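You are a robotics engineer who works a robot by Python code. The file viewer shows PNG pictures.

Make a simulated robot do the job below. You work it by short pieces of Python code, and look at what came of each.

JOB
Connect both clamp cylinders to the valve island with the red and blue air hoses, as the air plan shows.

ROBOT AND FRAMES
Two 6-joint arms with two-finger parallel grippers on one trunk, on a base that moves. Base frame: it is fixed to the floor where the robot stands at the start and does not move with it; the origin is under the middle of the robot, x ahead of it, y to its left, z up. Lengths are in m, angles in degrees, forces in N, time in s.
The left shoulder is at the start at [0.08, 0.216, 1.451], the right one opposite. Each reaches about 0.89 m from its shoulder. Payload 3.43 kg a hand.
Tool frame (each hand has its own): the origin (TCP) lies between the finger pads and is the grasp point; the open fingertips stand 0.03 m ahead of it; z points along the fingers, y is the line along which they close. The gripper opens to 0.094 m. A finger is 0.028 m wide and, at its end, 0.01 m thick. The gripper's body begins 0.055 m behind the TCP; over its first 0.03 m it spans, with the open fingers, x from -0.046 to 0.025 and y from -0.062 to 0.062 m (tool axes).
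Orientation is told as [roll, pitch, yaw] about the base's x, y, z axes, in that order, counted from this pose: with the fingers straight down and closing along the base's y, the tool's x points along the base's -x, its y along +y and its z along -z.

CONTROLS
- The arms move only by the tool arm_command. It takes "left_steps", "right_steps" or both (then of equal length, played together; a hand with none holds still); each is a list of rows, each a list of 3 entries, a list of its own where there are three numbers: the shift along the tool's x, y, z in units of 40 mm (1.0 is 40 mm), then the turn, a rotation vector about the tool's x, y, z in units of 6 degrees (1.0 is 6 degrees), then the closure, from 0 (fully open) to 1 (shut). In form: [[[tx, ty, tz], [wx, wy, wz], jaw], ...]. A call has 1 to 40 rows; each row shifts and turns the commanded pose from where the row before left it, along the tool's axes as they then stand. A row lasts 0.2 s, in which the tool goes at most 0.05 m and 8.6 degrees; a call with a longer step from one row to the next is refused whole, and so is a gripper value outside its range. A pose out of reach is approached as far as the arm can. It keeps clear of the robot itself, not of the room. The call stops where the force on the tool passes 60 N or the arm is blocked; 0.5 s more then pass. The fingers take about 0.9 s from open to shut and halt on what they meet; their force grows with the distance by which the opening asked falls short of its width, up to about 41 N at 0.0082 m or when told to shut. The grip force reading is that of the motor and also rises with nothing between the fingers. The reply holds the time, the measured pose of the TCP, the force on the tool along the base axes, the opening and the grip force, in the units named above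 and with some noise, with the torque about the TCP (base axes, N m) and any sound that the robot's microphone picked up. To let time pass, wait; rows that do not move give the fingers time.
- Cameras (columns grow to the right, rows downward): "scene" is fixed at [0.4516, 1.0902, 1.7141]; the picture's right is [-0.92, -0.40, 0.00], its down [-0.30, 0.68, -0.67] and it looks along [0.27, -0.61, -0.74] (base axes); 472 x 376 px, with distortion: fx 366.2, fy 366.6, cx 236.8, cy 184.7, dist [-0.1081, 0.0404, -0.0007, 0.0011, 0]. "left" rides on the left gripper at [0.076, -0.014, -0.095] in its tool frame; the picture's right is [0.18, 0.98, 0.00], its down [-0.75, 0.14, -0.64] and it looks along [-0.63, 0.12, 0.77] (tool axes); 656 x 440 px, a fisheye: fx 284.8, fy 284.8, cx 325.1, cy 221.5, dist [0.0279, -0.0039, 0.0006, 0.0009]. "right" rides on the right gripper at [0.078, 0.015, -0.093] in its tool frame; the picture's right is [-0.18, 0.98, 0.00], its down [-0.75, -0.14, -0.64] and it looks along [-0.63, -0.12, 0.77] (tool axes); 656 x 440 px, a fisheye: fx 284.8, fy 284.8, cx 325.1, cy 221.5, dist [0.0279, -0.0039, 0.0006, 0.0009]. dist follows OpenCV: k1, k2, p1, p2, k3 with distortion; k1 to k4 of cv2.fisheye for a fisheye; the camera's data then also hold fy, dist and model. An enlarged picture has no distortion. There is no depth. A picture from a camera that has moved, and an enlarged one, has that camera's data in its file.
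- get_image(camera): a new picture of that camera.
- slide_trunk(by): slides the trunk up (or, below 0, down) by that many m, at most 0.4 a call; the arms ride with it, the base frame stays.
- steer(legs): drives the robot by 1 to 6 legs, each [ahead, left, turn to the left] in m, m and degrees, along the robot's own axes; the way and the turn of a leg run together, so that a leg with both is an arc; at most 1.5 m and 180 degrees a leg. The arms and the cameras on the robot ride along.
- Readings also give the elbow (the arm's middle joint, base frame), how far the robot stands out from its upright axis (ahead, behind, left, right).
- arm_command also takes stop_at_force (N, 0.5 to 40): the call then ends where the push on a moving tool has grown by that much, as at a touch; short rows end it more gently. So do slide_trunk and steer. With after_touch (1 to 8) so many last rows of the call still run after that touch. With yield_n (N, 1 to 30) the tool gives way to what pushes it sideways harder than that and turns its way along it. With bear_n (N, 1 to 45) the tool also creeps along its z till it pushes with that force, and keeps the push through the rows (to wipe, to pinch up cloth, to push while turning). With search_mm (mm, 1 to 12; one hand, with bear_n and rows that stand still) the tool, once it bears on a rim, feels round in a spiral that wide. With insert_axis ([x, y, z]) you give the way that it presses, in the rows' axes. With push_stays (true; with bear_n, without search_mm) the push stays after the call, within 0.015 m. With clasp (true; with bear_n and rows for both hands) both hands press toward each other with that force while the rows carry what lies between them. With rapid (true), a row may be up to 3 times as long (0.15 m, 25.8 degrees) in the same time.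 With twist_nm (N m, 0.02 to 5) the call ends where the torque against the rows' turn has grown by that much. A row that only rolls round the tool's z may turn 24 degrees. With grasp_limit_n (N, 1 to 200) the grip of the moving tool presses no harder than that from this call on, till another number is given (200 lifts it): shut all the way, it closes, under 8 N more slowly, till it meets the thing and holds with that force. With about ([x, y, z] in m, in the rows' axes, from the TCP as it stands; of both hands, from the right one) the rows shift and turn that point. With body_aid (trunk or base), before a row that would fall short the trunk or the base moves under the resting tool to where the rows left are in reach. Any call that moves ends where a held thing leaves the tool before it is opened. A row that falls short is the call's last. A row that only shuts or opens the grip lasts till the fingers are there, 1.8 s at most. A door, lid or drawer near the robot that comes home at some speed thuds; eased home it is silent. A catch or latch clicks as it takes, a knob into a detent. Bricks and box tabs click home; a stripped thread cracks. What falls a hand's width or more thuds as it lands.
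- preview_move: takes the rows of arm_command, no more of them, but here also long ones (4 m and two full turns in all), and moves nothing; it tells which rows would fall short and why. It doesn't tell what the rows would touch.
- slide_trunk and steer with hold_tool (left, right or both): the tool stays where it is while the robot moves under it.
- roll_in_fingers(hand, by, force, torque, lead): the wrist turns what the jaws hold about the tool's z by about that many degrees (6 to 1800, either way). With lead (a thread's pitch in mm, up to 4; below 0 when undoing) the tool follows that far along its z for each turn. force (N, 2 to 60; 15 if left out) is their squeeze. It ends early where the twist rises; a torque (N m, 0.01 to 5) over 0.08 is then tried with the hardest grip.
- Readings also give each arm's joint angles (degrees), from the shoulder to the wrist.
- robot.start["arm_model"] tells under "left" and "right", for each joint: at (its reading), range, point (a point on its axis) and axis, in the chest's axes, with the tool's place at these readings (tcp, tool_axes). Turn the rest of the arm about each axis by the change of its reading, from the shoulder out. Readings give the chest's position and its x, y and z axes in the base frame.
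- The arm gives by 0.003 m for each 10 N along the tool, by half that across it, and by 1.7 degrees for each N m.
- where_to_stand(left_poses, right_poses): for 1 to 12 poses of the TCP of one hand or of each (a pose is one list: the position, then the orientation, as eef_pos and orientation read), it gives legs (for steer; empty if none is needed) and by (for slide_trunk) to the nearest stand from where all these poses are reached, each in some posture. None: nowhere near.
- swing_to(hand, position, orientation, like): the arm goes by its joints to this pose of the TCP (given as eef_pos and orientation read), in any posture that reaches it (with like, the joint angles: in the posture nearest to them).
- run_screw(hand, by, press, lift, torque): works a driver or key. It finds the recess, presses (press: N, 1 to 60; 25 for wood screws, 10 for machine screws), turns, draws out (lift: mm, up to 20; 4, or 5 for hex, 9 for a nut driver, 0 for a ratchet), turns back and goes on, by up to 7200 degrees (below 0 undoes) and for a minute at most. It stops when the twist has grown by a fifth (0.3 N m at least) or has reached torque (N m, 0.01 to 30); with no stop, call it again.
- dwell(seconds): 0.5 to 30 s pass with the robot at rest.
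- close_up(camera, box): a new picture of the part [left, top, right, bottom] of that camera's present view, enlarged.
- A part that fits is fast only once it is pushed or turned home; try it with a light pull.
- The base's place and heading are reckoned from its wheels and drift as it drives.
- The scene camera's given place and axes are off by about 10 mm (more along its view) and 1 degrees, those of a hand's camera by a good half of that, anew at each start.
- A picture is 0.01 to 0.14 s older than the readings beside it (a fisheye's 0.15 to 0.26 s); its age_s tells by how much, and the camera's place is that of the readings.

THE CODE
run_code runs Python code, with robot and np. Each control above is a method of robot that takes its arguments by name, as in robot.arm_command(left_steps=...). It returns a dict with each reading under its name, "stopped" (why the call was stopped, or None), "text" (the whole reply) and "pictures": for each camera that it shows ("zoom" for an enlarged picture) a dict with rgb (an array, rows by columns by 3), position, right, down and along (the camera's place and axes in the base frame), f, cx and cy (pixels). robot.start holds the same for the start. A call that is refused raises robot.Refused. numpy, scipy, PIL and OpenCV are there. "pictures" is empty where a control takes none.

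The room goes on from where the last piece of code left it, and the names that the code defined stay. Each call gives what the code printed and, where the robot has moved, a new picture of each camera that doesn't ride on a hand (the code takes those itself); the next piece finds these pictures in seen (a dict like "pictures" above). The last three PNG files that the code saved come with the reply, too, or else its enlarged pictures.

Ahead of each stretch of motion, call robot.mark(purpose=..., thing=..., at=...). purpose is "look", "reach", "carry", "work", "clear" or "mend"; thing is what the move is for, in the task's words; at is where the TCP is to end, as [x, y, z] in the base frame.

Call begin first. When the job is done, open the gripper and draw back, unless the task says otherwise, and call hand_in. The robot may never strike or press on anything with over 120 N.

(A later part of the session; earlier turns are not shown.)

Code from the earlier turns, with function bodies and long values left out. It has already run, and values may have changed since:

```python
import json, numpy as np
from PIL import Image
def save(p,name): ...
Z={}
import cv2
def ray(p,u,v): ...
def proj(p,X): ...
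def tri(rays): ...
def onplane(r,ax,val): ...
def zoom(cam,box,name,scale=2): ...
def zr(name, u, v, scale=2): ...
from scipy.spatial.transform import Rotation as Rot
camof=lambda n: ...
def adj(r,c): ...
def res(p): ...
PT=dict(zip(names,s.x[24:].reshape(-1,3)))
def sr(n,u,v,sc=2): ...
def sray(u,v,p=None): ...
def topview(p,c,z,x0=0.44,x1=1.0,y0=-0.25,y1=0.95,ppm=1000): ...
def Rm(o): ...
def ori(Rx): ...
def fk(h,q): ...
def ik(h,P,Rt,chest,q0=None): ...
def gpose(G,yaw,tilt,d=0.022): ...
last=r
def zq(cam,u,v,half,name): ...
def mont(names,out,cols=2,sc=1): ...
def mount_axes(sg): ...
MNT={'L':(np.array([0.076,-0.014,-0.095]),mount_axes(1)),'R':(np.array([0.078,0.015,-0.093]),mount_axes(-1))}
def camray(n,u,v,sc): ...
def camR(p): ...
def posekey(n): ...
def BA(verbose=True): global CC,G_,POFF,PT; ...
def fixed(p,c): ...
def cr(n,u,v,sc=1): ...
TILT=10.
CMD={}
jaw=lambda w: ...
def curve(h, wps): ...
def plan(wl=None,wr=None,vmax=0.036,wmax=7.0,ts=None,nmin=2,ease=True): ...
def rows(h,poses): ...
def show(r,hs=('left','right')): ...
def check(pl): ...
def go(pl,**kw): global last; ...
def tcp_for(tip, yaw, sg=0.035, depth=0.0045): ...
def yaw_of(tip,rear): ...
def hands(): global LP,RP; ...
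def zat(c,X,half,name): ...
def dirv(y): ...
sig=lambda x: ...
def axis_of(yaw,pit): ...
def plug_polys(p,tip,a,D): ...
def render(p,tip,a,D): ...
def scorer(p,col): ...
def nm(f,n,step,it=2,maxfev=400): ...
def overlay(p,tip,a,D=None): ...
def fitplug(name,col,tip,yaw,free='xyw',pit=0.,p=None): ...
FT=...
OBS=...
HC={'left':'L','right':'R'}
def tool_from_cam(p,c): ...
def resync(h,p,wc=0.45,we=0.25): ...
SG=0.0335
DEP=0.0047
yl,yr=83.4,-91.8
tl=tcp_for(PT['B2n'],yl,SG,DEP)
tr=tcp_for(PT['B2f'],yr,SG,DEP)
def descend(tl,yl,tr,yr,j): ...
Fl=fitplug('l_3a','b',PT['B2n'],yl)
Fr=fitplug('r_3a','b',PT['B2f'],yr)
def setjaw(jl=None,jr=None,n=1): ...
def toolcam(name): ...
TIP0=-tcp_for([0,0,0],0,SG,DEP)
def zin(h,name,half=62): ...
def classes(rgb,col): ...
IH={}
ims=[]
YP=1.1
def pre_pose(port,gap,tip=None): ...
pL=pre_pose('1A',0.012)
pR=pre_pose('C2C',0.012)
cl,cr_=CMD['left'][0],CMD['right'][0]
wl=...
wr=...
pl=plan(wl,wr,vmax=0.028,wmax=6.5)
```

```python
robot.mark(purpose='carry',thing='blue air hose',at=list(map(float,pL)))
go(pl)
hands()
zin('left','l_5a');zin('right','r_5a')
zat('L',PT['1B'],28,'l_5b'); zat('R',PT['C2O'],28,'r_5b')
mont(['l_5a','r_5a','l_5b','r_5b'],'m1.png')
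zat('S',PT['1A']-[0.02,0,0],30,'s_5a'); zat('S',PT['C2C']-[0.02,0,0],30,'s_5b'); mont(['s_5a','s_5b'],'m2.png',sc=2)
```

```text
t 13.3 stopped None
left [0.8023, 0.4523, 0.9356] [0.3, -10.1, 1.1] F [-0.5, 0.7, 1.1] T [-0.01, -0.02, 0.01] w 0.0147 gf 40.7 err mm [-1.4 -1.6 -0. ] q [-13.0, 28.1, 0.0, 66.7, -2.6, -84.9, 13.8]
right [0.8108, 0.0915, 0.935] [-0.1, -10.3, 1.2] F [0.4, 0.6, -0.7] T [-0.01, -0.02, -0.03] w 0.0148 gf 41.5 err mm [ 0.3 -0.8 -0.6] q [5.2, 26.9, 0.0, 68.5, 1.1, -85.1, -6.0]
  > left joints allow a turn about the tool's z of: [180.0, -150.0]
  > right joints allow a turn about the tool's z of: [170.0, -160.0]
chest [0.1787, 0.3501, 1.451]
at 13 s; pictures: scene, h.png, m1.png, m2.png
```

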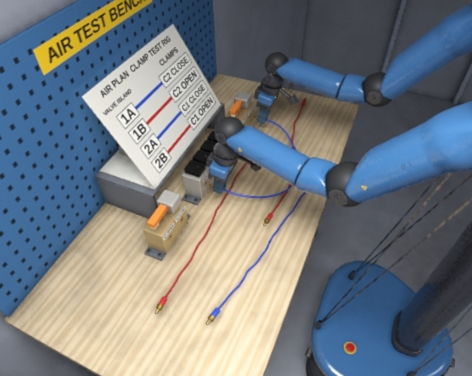

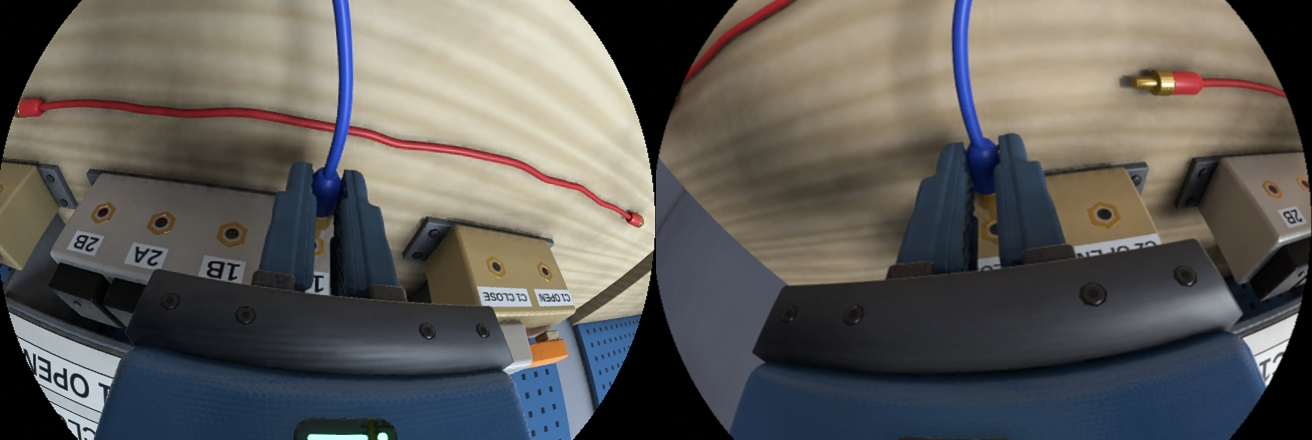

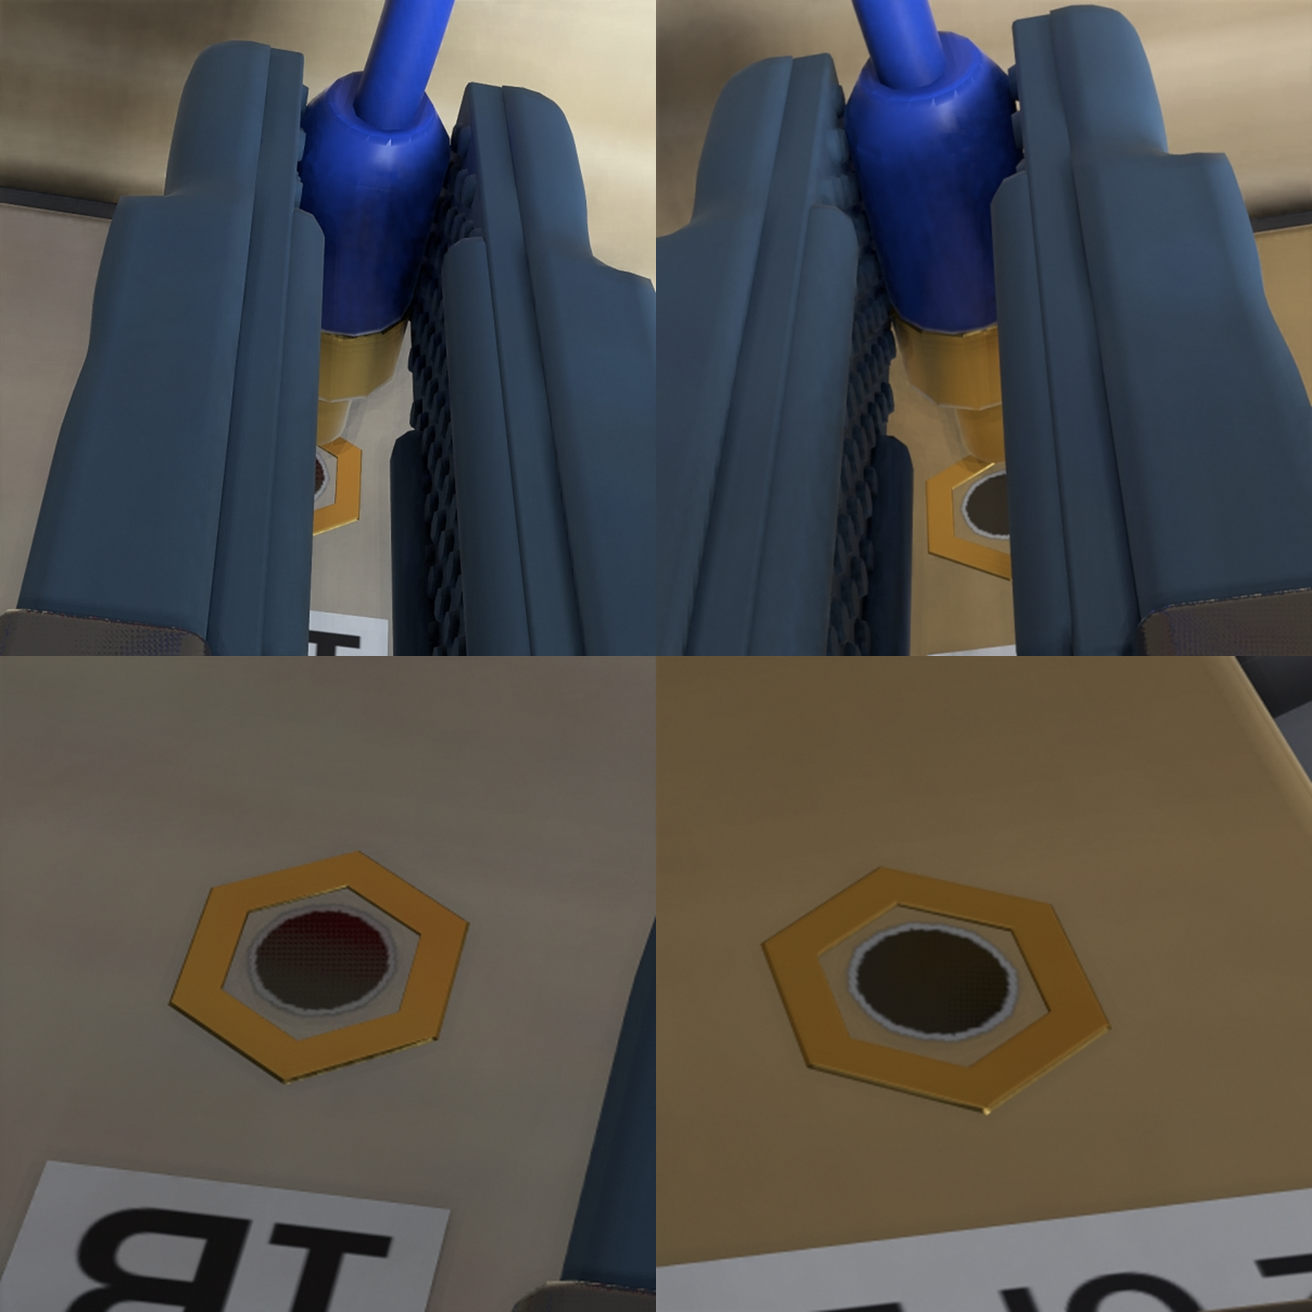

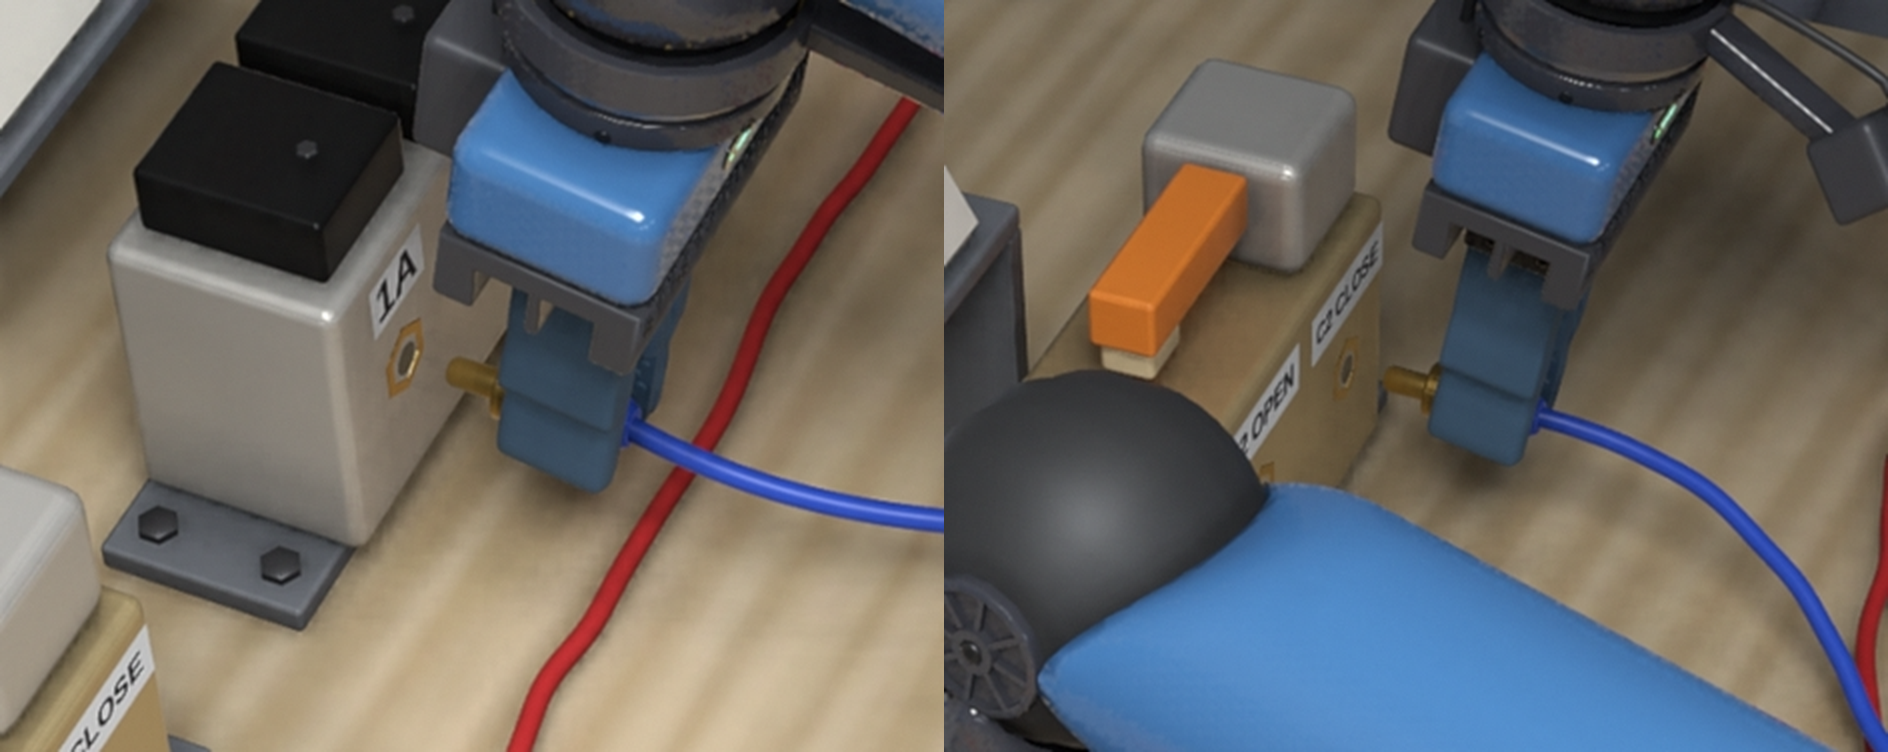

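```python
def rectify(name,X,half=0.016,ppm=12000,p=None):
    p=fixed(Z[name],camof(name)) if p is None else p
    ey=dirv(YP+90); n=int(half*ppm); g=np.arange(-n,n+1)/ppm
    P=X[None,None,:]+(-g)[None,:,None]*ey+(-g)[:,None,None]*np.array([0,0,1.])
    C=(P-p['position'])@np.stack([p['right'],p['down'],p['along']],1)
    u=(C[...,0]/C[...,2]*p['f']+p['cx']).astype('f4'); v=(C[...,1]/C[...,2]*p['f']+p['cy']).astype('f4')
    return cv2.remap(p['rgb'],u,v,cv2.INTER_CUBIC),P,u,v
def hexmask(n,Ro,Ri,ppm=12000):
    m=np.zeros((2*n+1,2*n+1),'u1'); a=np.radians(np.arange(6)*60+30)
    for R_,c in((Ro,255),(Ri,0)): cv2.fillConvexPoly(m,np.round((np.c_[np.cos(a),np.sin(a)]*R_*ppm+n)*16).astype('i4'),c,cv2.LINE_AA,4)
    return m.astype('f4')/255
HEX=[0.0103,0.0067]
def findport(name,X,fitsize=False):
    im,P,u,v=rectify(name,X); a=im.astype('f4')+2; R_,G_c,B=a[...,0],a[...,1],a[...,2]
    o=sig((0.40-B/R_)*30)*sig((0.76-G_c/R_)*30)*sig((G_c/R_-0.45)*30); fg=sig((B/R_-1.1)*25)
    sc=((2*o-1)*(1-fg)).astype('f4'); best=None
    for Ro,Ri in ([(x,y) for x in np.arange(0.0094,0.0112,0.0001) for y in np.arange(0.006,0.0076,0.0001)] if fitsize else [HEX]):
        T=hexmask(140,Ro,Ri); cc=cv2.matchTemplate(sc,T,cv2.TM_CCORR); _,mx,_,loc=cv2.minMaxLoc(cc)
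        if best is None or mx>best[0]: best=(mx,loc,Ro,Ri,T)
    mx,loc,Ro,Ri,T=best; c,r_=loc[0]+140,loc[1]+140
    ang=np.radians(np.arange(6)*60+30); im=im.copy()
    for R2 in(Ro,Ri): cv2.polylines(im,[np.round(np.c_[np.cos(ang),np.sin(ang)]*R2*12000+[c,r_]).astype('i4')],True,(0,255,0),1)
    cv2.drawMarker(im,(c,r_),(0,255,0),cv2.MARKER_CROSS,14,1)
    return dict(X=P[r_,c],uv=(float(u[r_,c]),float(v[r_,c])),q=mx/T.sum(),R=(Ro,Ri),im=im)
for n,k in(('l_5b','1B'),('r_5b','C2O'),('l_2b','1A')):
    F=findport(n,PT[k],True); print(n,F['R'],F['q'],F['uv'],((F['X']-PT[k])*1000).round(1))
    if n=='l_5b': HEX=list(F['R'])
todo=[('l_5a','1A'),('r_5a','C2C'),('l_5b','1B'),('r_5b','C2O')]
for c,k,hf in(('L','2A',22),('L','2B',20),('L','C1C',20),('L','C1O',17),('R','2B',16)):
    n=c.lower()+'_5'+k; zat(c,PT[k],hf,n); todo.append((n,k))
ims=[]
for n,k in todo:
    F=findport(n,PT[k]); print(n,k,round(F['q'],2),np.round(F['uv'],1),((F['X']-PT[k])*1000).round(1),Z[n]['f']); ims.append(F['im']); FT[n+k]=F
def grid(ims,out,cols):
    h,w=ims[0].shape[:2]; M=np.zeros((h*((len(ims)+cols-1)//cols),w*cols,3),'u1')
    for i,im in enumerate(ims): M[(i//cols)*h:(i//cols+1)*h,(i%cols)*w:(i%cols+1)*w]=im
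    Image.fromarray(M).save(out)
grid(ims,'m1.png',3)
zat('S',PT['1A']-[0.012,0,0],12,'s_5c'); zat('S',PT['C2C']-[0.012,0,0],10,'s_5d'); mont(['s_5c','s_5d'],'m2.png',sc=2); print(Z['s_5c']['f'],Z['s_5d']['f'])
```

```text
l_5b (np.float64(0.010299999999999995), np.float64(0.007100000000000003)) 0.5472196 (322.3007507324219, 304.9801025390625) [ 0.  -1.4 -1.3]
r_5b (np.float64(0.010399999999999994), np.float64(0.007100000000000003)) 0.48293522 (273.4425354003906, 326.4898376464844) [ 0.  -2.3 -0.7]
l_2b (np.float64(0.010099999999999996), np.float64(0.007200000000000003)) 0.32571933 (359.6773681640625, 339.9542236328125) [ 0.  -0.2  0.1]
l_5a 1A 0.07 [287.2 473.3] [ 0.  -1.2 -1.3] 1458.1
r_5a C2C 0.17 [347.7 504.7] [ 0.1 -2.8 -0.8] 1438.1
l_5b 1B 0.55 [322.3 305. ] [ 0.  -1.4 -1.3] 2447.2
r_5b C2O 0.49 [274.8 326.3] [ 0.  -2.2 -0.7] 2447.2
l_52A 2A 0.39 [334.8 314.6] [ 0.  -0.9 -1.3] 2447.2
l_52B 2B 0.7 [335.4 316.6] [ 0.  -1.3 -1.3] 2447.2
l_5C1C C1C -0.29 [298.5 305.4] [ 0.   0.  -1.4] 2447.2
l_5C1O C1O 0.05 [300.4 297.3] [-0.   0.4 -1.5] 2447.2
r_52B 2B 0.57 [288.8 344.2] [ 0.  -0.7 -0.2] 1699.5
5349.1 5349.1
at 13 s; pictures: m1.png, m2.png
```

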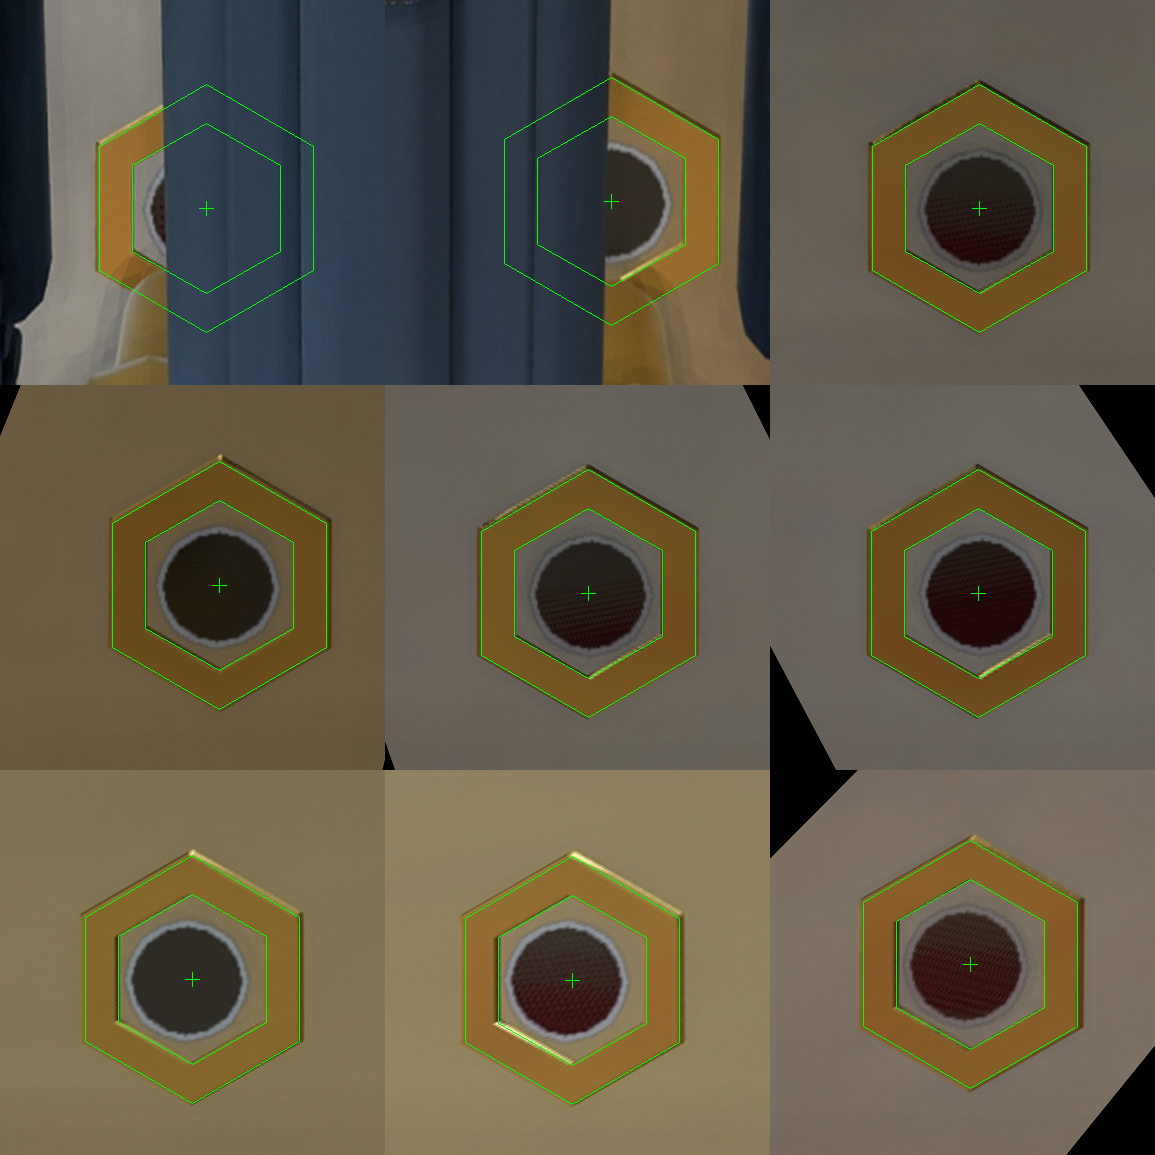

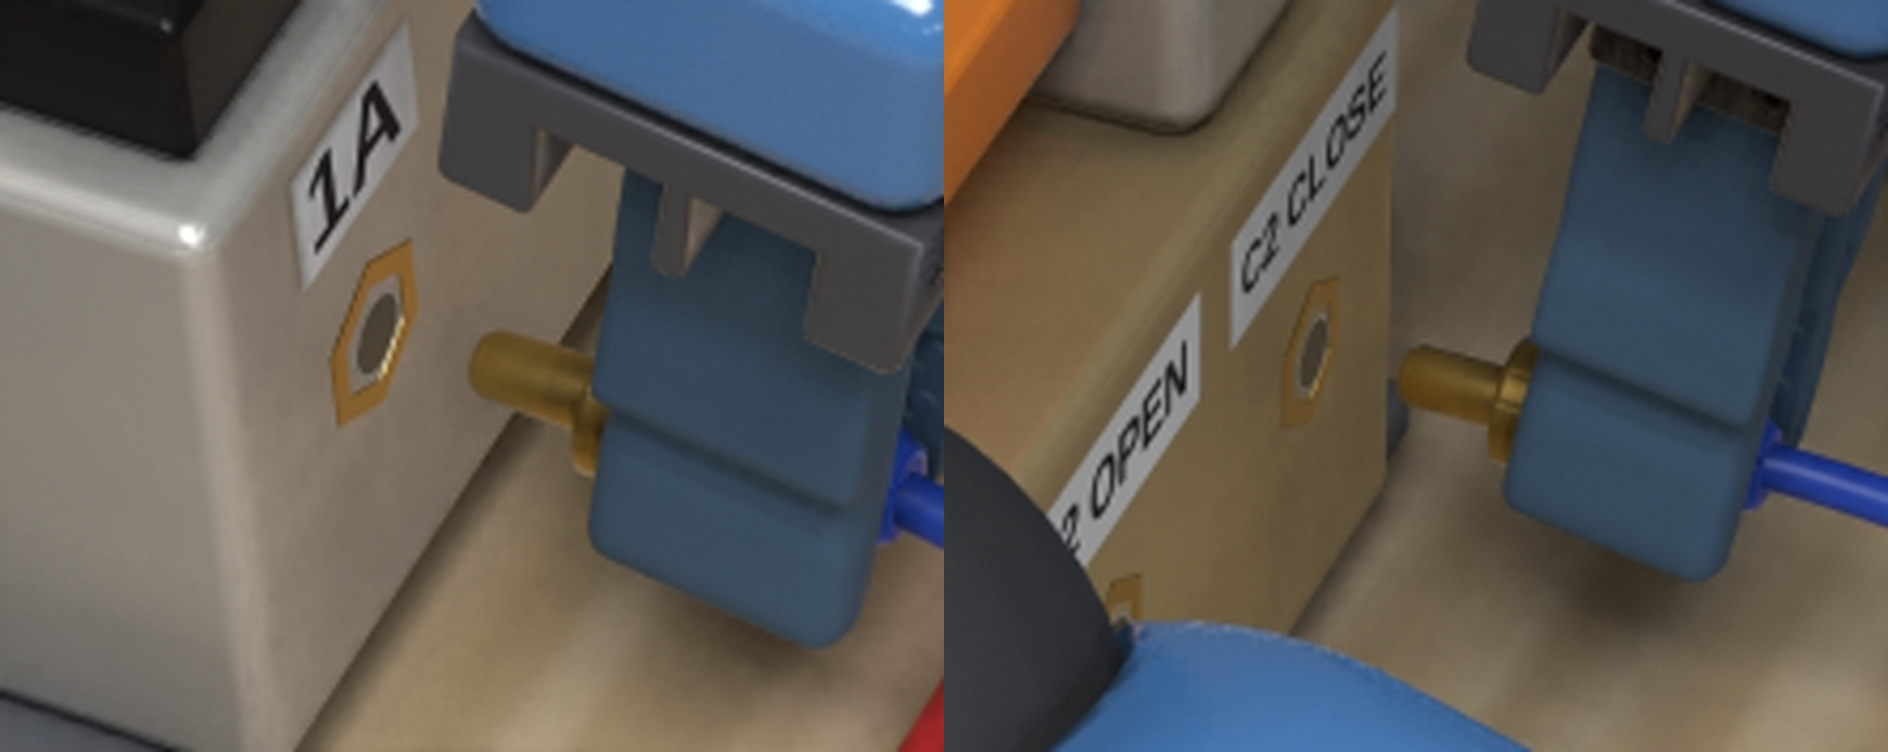

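```python
def addport(n,k,sg=2.5):
    F=findport(n,PT[k]-0.0003*dirv(YP)); u,v=proj(fixed(Z[n],camof(n)),F['X']+0.0003*dirv(YP)); OBS.append((k,n,float(u),float(v),1,sg)); return F
for n,k in todo: addport(n,k)
addport('s_5c','1A',1.0); addport('s_5d','C2C',1.0); print(OBS[-2:])
BA()
def tipray(h,name,tip_level):
    # ray in the base frame through the pin tip known in the level tool frame
    uv=proj(toolcam(name),tip_level); return cr(name,*uv)
def rel(X,k):
    d=np.array(X)-PT[k]; return (np.array([d@dirv(YP),d@dirv(YP+90),d[2]])*1000).round(2)
def inhand_world(name,tip_level):
    q=toolcam(name); p=fixed(Z[name],camof(name)); c=np.stack([q['right'],q['down'],q['along']],1).T@(tip_level-q['position'])
    return p['position']+np.stack([p['right'],p['down'],p['along']],1)@c
for h,n,sn,uv,k in(('left','l_5a','s_5c',(482,362),'1A'),('right','r_5a','s_5d',(466,374),'C2C')):
    X,e=tri([tipray(h,n,IH[h]['tip']),cr(sn,*uv,2)]); print(h,'tri',rel(X,k),np.round(e,4),'by in-hand model',rel(inhand_world(n,IH[h]['tip']),k))
resync('left',LP,0.6,0.1);resync('right',RP,0.6,0.1)
```

```text
[('1A', 's_5c', 185.3896061240573, 165.88197307643154, 1, 1.0), ('C2C', 's_5d', 181.7720173248521, 175.7261454273479, 1, 1.0)]
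cost 15.5 n 167
S [  4.    2.8  -8.9  11.2 -20.7  -1.6] sd [3.4 3.2 2.5 2.7 2.9 2.4]
L [ 0.5 -2.2 -3.  14.7 -0.4 -2.9] sd [0.3 0.7 1.  2.5 1.7 1.4]
R [-2.   9.2 11.4  4.8 -2.9 -7. ] sd [0.4 0.9 1.  4.1 2.4 1.8]
drift [-0.0008  0.0009 -0.0004] g [ 8.677e-01  9.100e-01  9.101e-01  8.549e-01 -1.970e-02  8.549e-01
  9.000e-04  1.000e-04 -3.000e-04] sd [1.2 1.2 1.2 0.8 2.3 0.6 0.3 1.  0.2]
1A [0.8538 0.4542 0.9101] [0.7 0.6 1.2]
1B [0.8548 0.404  0.9101] [0.7 0.6 1.2]
2A [0.8558 0.3539 0.9101] [0.7 0.7 1.2]
2B [0.8568 0.3039 0.9101] [0.7 0.8 1.2]
B1f [0.5463 0.1613 0.8675] [0.8 1.1 1.3]
B1n [0.6606 0.8242 0.8677] [0.8 0.8 1.3]
B2f [ 0.601  -0.1057  0.8677] [0.8 1.1 1.3]
B2n [0.7575 0.543  0.8678] [0.6 0.6 1.2]
C1C [0.8509 0.6017 0.9099] [0.7 0.8 1.2]
C1O [0.8496 0.6658 0.91  ] [0.8 0.8 1.2]
C2C [0.861  0.0912 0.9099] [0.8 0.8 1.2]
C2O [0.8597 0.1555 0.91  ] [0.8 0.7 1.2]
R1f [0.7982 0.1811 0.8677] [1.2 1.6 1.3]
R1n [0.7863 0.8531 0.8676] [1.  0.9 1.3]
R2f [ 0.7252 -0.1617  0.8677] [1.1 1.5 1.3]
R2n [0.6474 0.4965 0.8677] [0.6 0.5 1.2]
[]
fing [0.  0.3 0.4 0.2 0.3 0.5 0.3 0.4 0.2 0.2 0.4 0.4]
left tri [-12.93   0.41   1.26] [0.0001 0.0001] by in-hand model [-12.8    0.35   1.3 ]
right tri [-13.95   1.52   1.74] [0.0002 0.0002] by in-hand model [-12.96   1.38   1.1 ]
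left cam-cmd [-1.4 -0.4  0.6] eef-cmd [-1.4 -1.6 -0. ] ori cam [  0.31 -10.04   1.15] cmd [  0.  -10.    1.1]
right cam-cmd [-0.  -1.1  0.2] eef-cmd [ 0.3 -0.8 -0.6] ori cam [  0.08 -10.12   1.06] cmd [  0.  -10.    1.1]
at 13 s; pictures: none, as the robot has not moved
```

```python
AX=dirv(YP); AY=dirv(YP+90); AZ=np.array([0,0,1.])
SEAT={}
def push_plan(h,off,over=3.0):
    # off: pin tip relative to its port in mm (along, left, up)
    P0,Rr,j=CMD[h]; Pm=P0-(off[0]*AX+off[1]*AY+off[2]*AZ)/1000  # TCP with the tip at the mouth
    SEAT[h]=Pm+0.014*AX
    ps=[(P0+(Pm-0.0035*AX-P0)*0.55-0.3*(off[1]*AY+off[2]*AZ)/1000,Rr,j),(Pm-0.0035*AX,Rr,j)]
    for d in np.linspace(-1,14+over,9): ps.append((Pm+d/1000*AX,Rr,j))
    return {h:ps}
def depth(h): d=np.array(last[h+'_eef_pos'])-SEAT[h]; print(h,'rel seat mm',(np.array([d@AX,d@AY,d[2]])*1000).round(1))
pl=push_plan('left',[-12.9,0.4,1.25])
robot.mark(purpose='work',thing='blue air hose into valve port 1A',at=list(map(float,SEAT['left'])))
r=go(pl,stop_at_force=25); depth('left')
hands(); zin('left','l_6a'); zat('S',PT['1A']-[0.012,0,0],12,'s_6c')
Image.fromarray(Z['l_6a']['rgb']).save('m1.png'); mont(['s_6c'],'m2.png',1,2)
```

```text
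t 16.1 stopped None
left [0.8296, 0.453, 0.9347] [-0.1, -9.4, 1.0] F [-10.2, -2.3, 0.7] T [-0.09, 0.21, -0.11] w 0.0147 gf 41.4 err mm [-3.1 -0.7 -0. ] q [-12.1, 34.1, 0.0, 56.2, -1.9, -81.1, 12.9]
right [0.8098, 0.0899, 0.9359] [0.1, -10.3, 1.0] F [-0.5, -0.3, -0.5] T [0.0, -0.04, -0.01] w 0.0148 gf 40.9 err mm [-0.7 -1.7  0.2] q [5.3, 26.9, 0.0, 68.3, 1.1, -85.2, -6.0]
  > left joints allow a turn about the tool's z of: [180.0, -160.0]
  > heard: snap
chest [0.1773, 0.3501, 1.451]
left rel seat mm [-0.1 -0.6 -0. ]
at 16 s; pictures: scene, h.png, m1.png, m2.png
```

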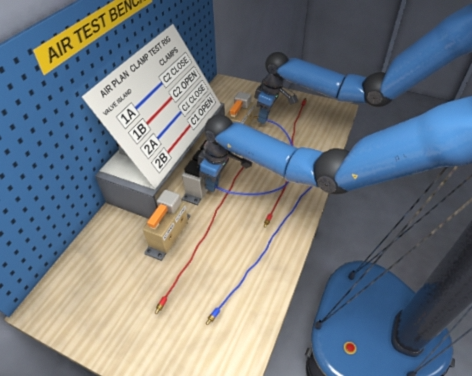

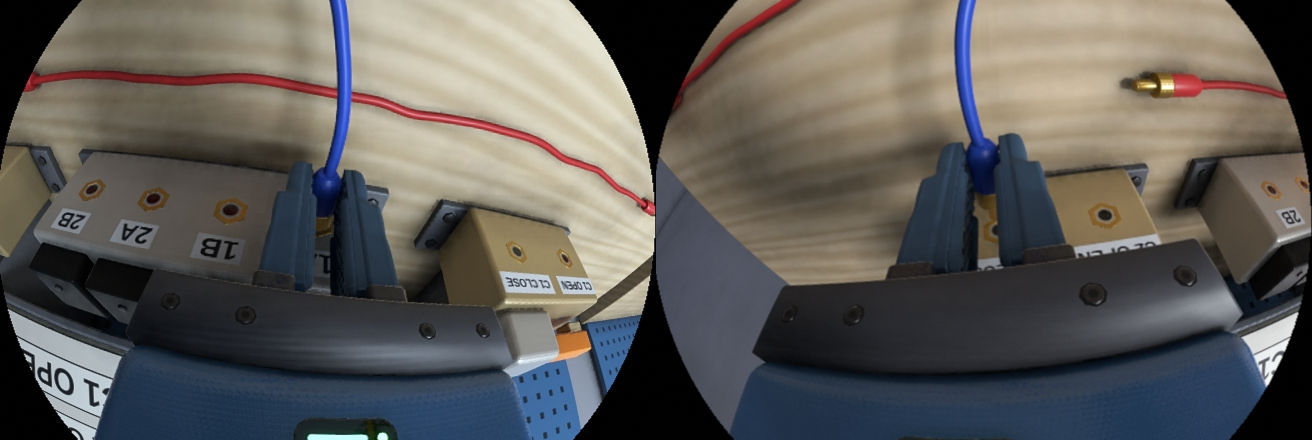

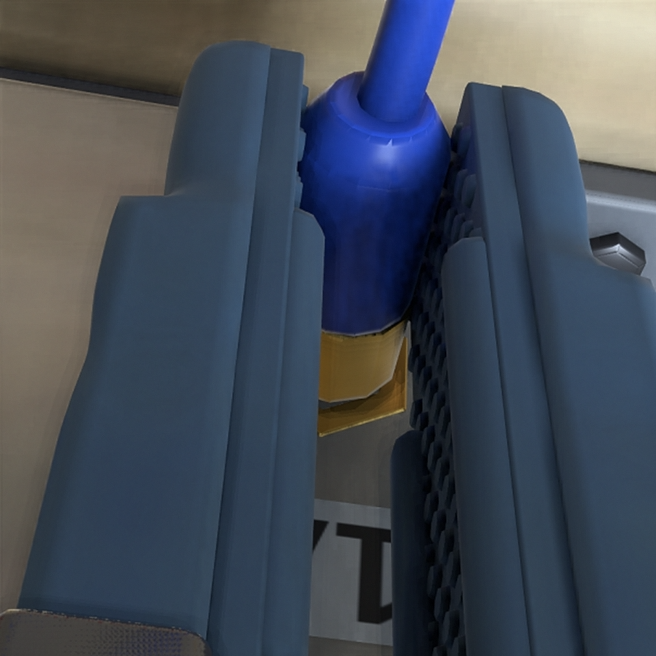

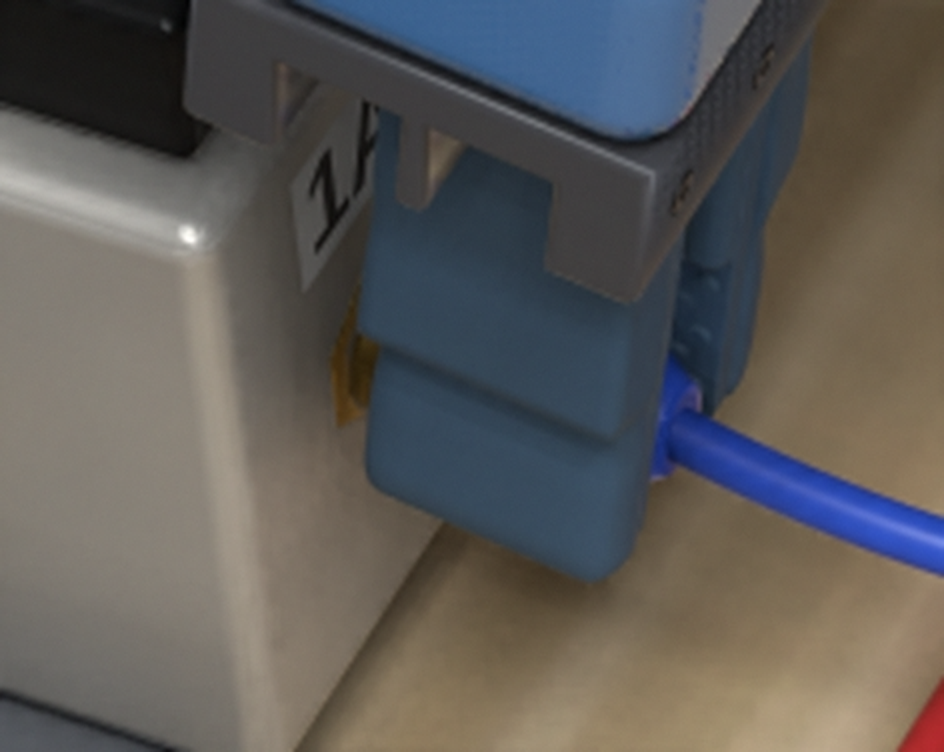

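```python
def pose_by_ports(c,ks,tag):
    # shift of the camera position that brings the neighbouring ports onto their known places
    A=np.zeros((3,3));b=np.zeros(3)
    for k in ks:
        n=c.lower()+'_'+tag+k; zat(c,PT[k],26,n); F=findport(n,PT[k]-0.0003*AX); X=F['X']+0.0003*AX
        o=fixed(Z[n],c)['position']; d=(X-o)/np.linalg.norm(X-o); M=np.eye(3)-np.outer(d,d); A+=M/0.0002**2; b+=M@(PT[k]-X)/0.0002**2
        print(k,round(F['q'],2),rel(X,k))
    A+=np.eye(3)/0.001**2
    return np.linalg.solve(A,b)
dl=pose_by_ports('L',['1B','2A','2B','C1C','C1O'],'6'); print(dl*1000)
print('tip rel port',rel(inhand_world('l_6a',IH['left']['tip'])+dl,'1A'))
F=fitplug('l_6a','b',IH['left']['tip'],0,'xy',p=toolcam('l_6a')); print(F['tip'])
zat('L',PT['1A'],25,'l_6b'); p=fixed(Z['l_6b'],'L'); p['position']=p['position']+dl
Image.fromarray(np.hstack([Z['l_6b']['rgb'],overlay(p,PT['1A']+0.014*AX,AX)])).save('m1.png')
```

```text
1B 0.5 [ 0.   -0.08  2.25]
2A 0.4 [0.   1.08 2.25]
2B 0.58 [-0.    2.    2.33]
C1C -0.44 [-0.   -4.33  2.25]
C1O -0.44 [-0.   -4.33  2.25]
[-2.30977326  0.64060757 -0.22760806]
tip rel port [11.31 -0.76 -0.38]
[ 0.03835967 -0.00011204 -0.02491564]
at 16 s; pictures: m1.png
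```

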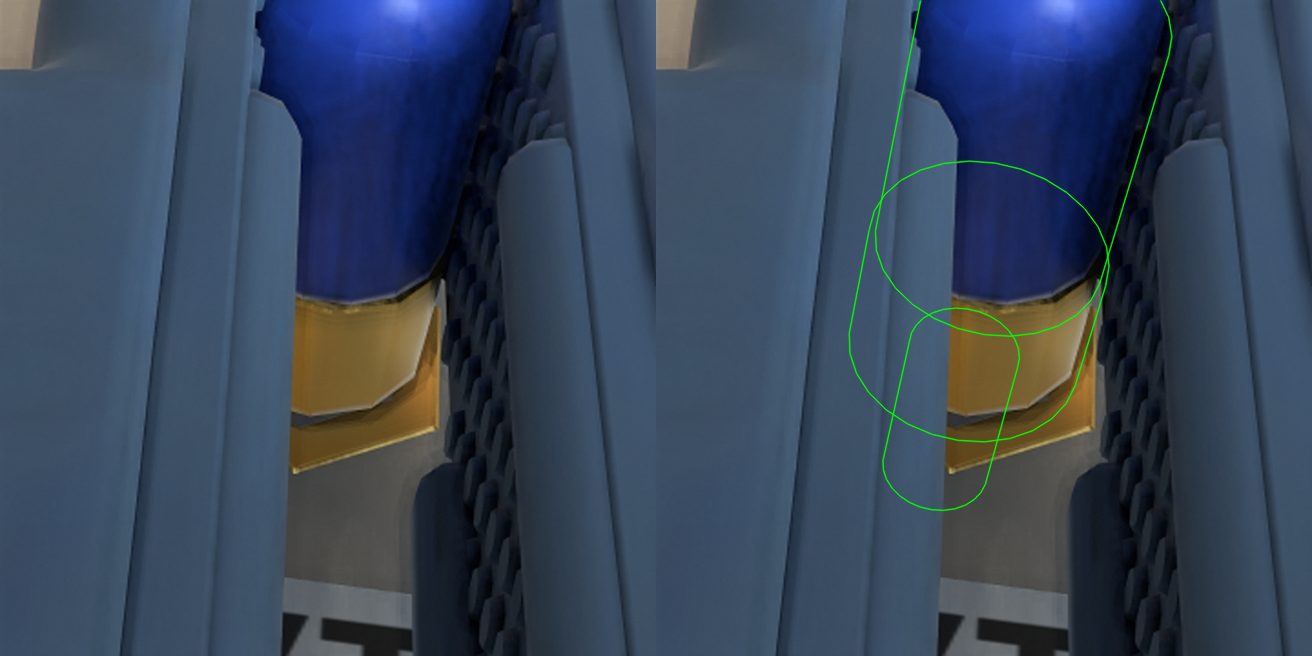

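```python
def along(h,ds):
    P0,Rr,j=CMD[h]; return {h:[(P0+d/1000*AX,Rr,j) for d in ds]}
r=go(along('left',[1.5,3,4.5,6]),stop_at_force=18); depth('left')
hands(); dl=pose_by_ports('L',['1B','2A','2B'],'7'); print(dl*1000); zin('left','l_7a')
print('tip rel port',rel(inhand_world('l_7a',IH['left']['tip'])+dl,'1A'))
zat('L',PT['1A'],25,'l_7b'); zat('S',PT['1A']-[0.012,0,0],12,'s_7c')
mont(['l_6b','l_7b'],'m1.png'); mont(['s_6c','s_7c'],'m2.png',2,2)
```

```text
t 17.3 stopped None
left [0.8314, 0.4528, 0.9349] [-0.1, -8.8, 0.9] F [-18.9, -1.5, 1.8] T [-0.06, 0.43, -0.05] w 0.0147 gf 40.5 err mm [-7.3 -1.   0.2] q [-12.1, 35.2, 0.0, 54.1, -1.8, -80.8, 12.8]
right [0.8073, 0.0903, 0.9372] [0.1, -10.3, 1.1] F [-0.4, 0.1, 0.6] T [0.03, 0.01, -0.04] w 0.0148 gf 41.2 err mm [-3.2 -1.3  1.5] q [5.2, 26.9, 0.0, 68.5, 1.1, -85.2, -5.9]
  > left joints allow a turn about the tool's z of: [180.0, -160.0]
chest [0.1746, 0.3489, 1.4508]
left rel seat mm [ 1.7 -0.9  0.2]
1B 0.55 [-0.    0.17  0.17]
2A 0.46 [-0.    0.67  0.17]
2B 0.64 [0.   1.   0.25]
[-0.77459817 -0.04132154  0.51396893]
tip rel port [13.73 -0.8  -0.73]
at 17 s; pictures: scene, h.png, m1.png, m2.png
```

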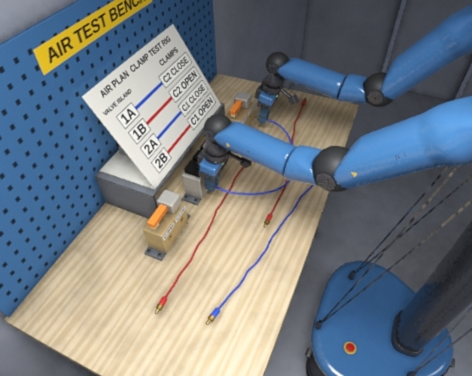

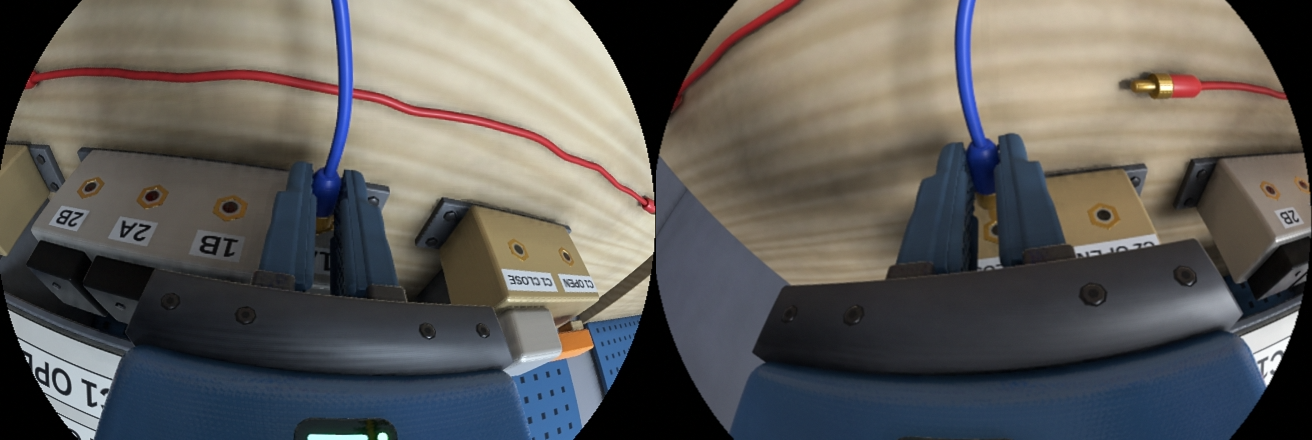

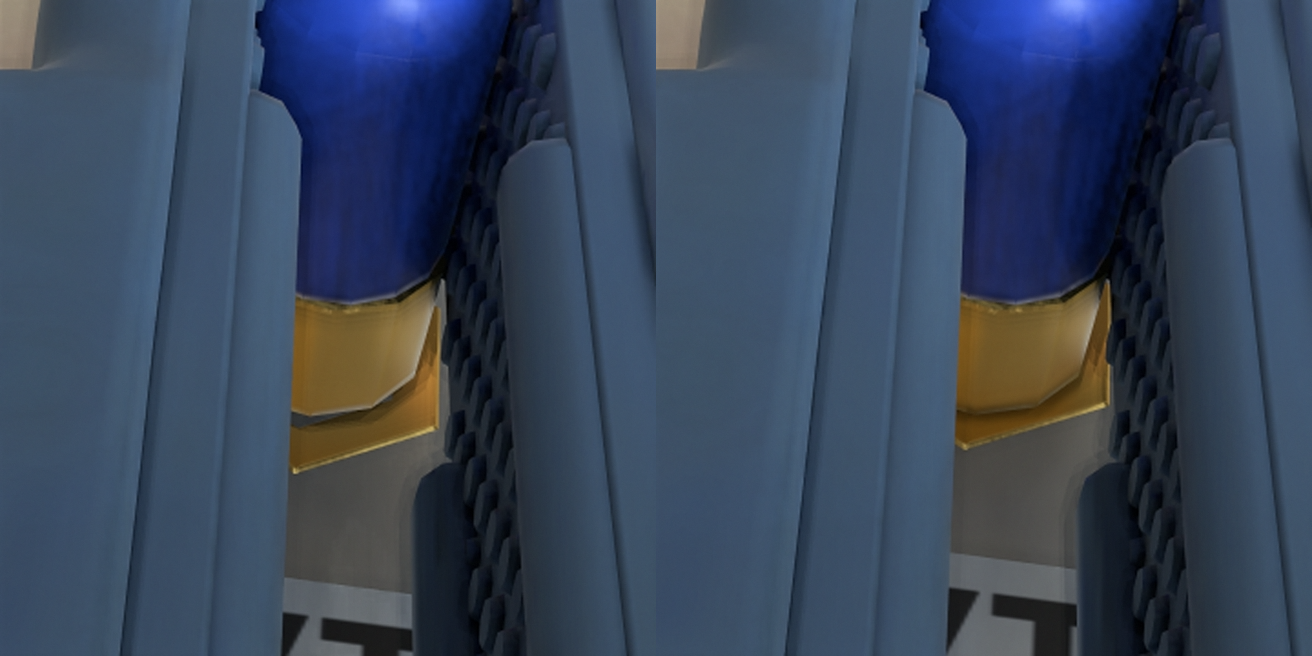

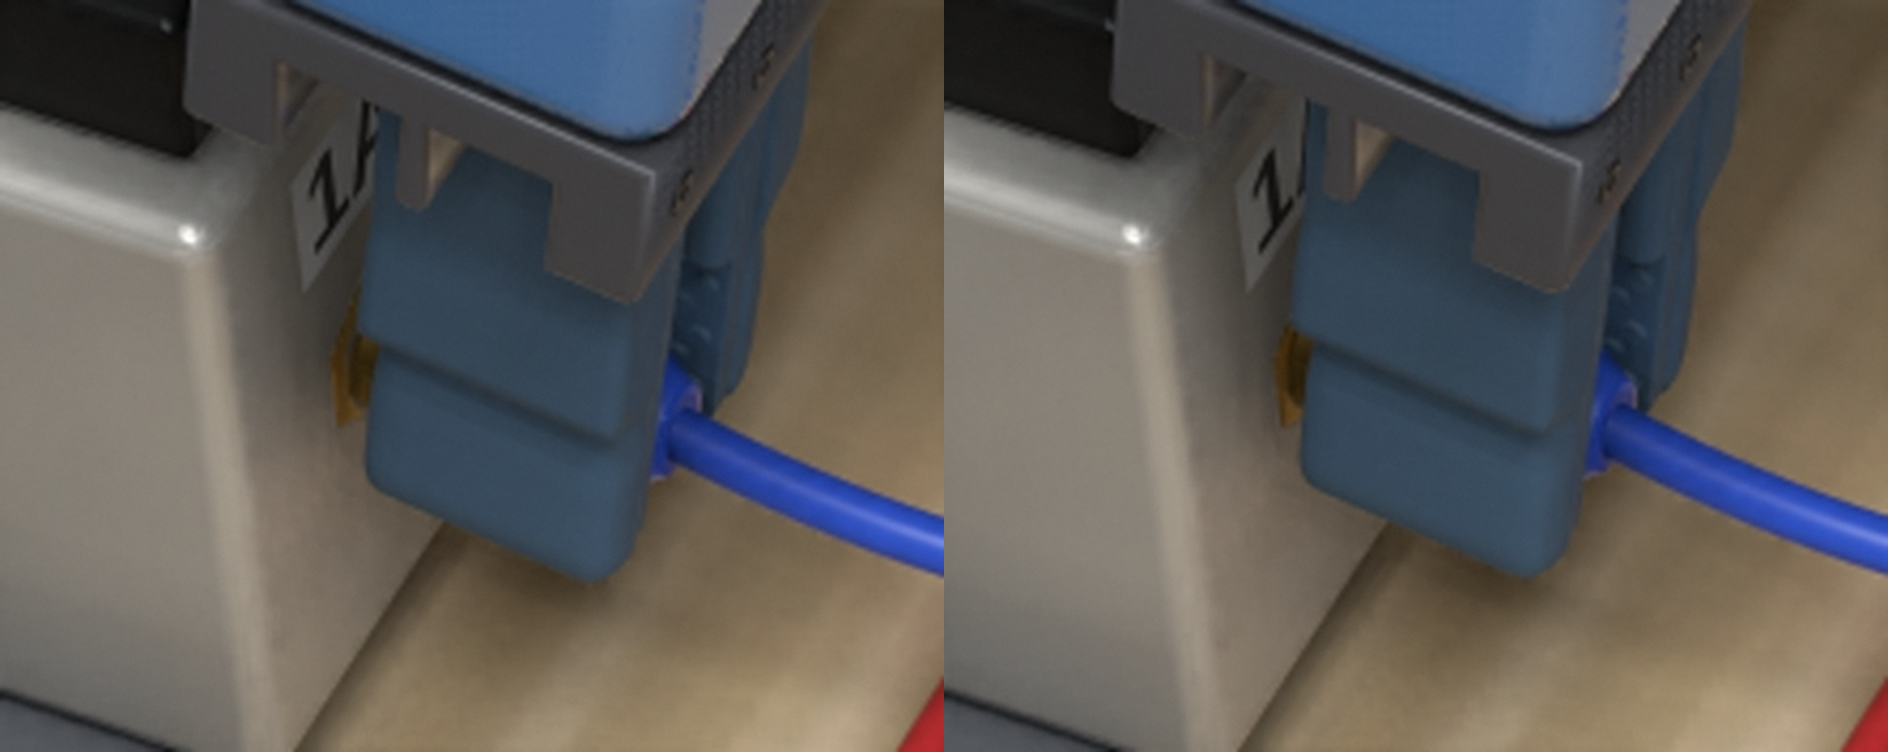

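```python
robot.mark(purpose='work',thing='blue air hose at valve port 1A, light pull',at=list(map(float,SEAT['left'])))
r=go(along('left',[-3,-6,-8.5])); depth('left')
f=r['left_ft_force'][0]
if f<4:
    d=min((6-f)/2.3,5); r=go(along('left',[-d/2,-d])); depth('left'); print('more',d)
hands(); dl=pose_by_ports('L',['1B','2A','2B'],'8'); print(dl*1000); zin('left','l_8a')
print('tip rel port',rel(inhand_world('l_8a',IH['left']['tip'])+dl,'1A'))
zat('L',PT['1A'],25,'l_8b'); mont(['l_7b','l_8b'],'m1.png')
```

```text
t 18.1 stopped None
left [0.831, 0.4529, 0.9345] [-0.2, -9.7, 0.9] F [-5.6, -2.5, 2.5] T [-0.06, 0.2, -0.09] w 0.0147 gf 40.4 err mm [ 0.8 -0.7 -0.2] q [-12.1, 33.8, 0.0, 56.7, -2.0, -81.1, 12.8]
right [0.8099, 0.0924, 0.9362] [0.1, -10.2, 1.0] F [-0.6, 0.0, 0.2] T [0.01, 0.01, 0.0] w 0.0148 gf 41.0 err mm [-0.6  0.8  0.5] q [5.2, 26.9, 0.0, 68.5, 1.1, -85.3, -5.9]
  > left joints allow a turn about the tool's z of: [180.0, -160.0]
chest [0.1787, 0.3508, 1.451]
left rel seat mm [ 1.3 -0.7 -0.2]
t 18.7 stopped None
left [0.8304, 0.4525, 0.9338] [-0.1, -10.2, 0.9] F [5.4, -2.1, -0.6] T [-0.07, -0.04, -0.09] w 0.0147 gf 41.4 err mm [ 5.2 -1.  -0.9] q [-12.3, 32.9, 0.0, 58.4, -2.1, -81.2, 13.0]
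right [0.8124, 0.0914, 0.9336] [0.1, -10.1, 1.0] F [0.8, 0.4, -0.5] T [-0.01, 0.01, -0.04] w 0.0148 gf 41.1 err mm [ 1.9 -0.2 -2.1] q [5.2, 26.9, 0.0, 68.5, 1.1, -85.3, -5.9]
  > left joints allow a turn about the tool's z of: [180.0, -160.0]
chest [0.1805, 0.3498, 1.4494]
left rel seat mm [ 0.7 -1.1 -0.9]
more 5
1B 0.55 [ 0.   -0.75 -2.5 ]
2A 0.46 [-0.   -1.42 -2.58]
2B 0.65 [ 0.   -2.08 -2.5 ]
[1.53545578 0.3174599  1.15468353]
tip rel port [13.65 -0.62 -0.28]
at 19 s; pictures: scene, h.png, m1.png
```

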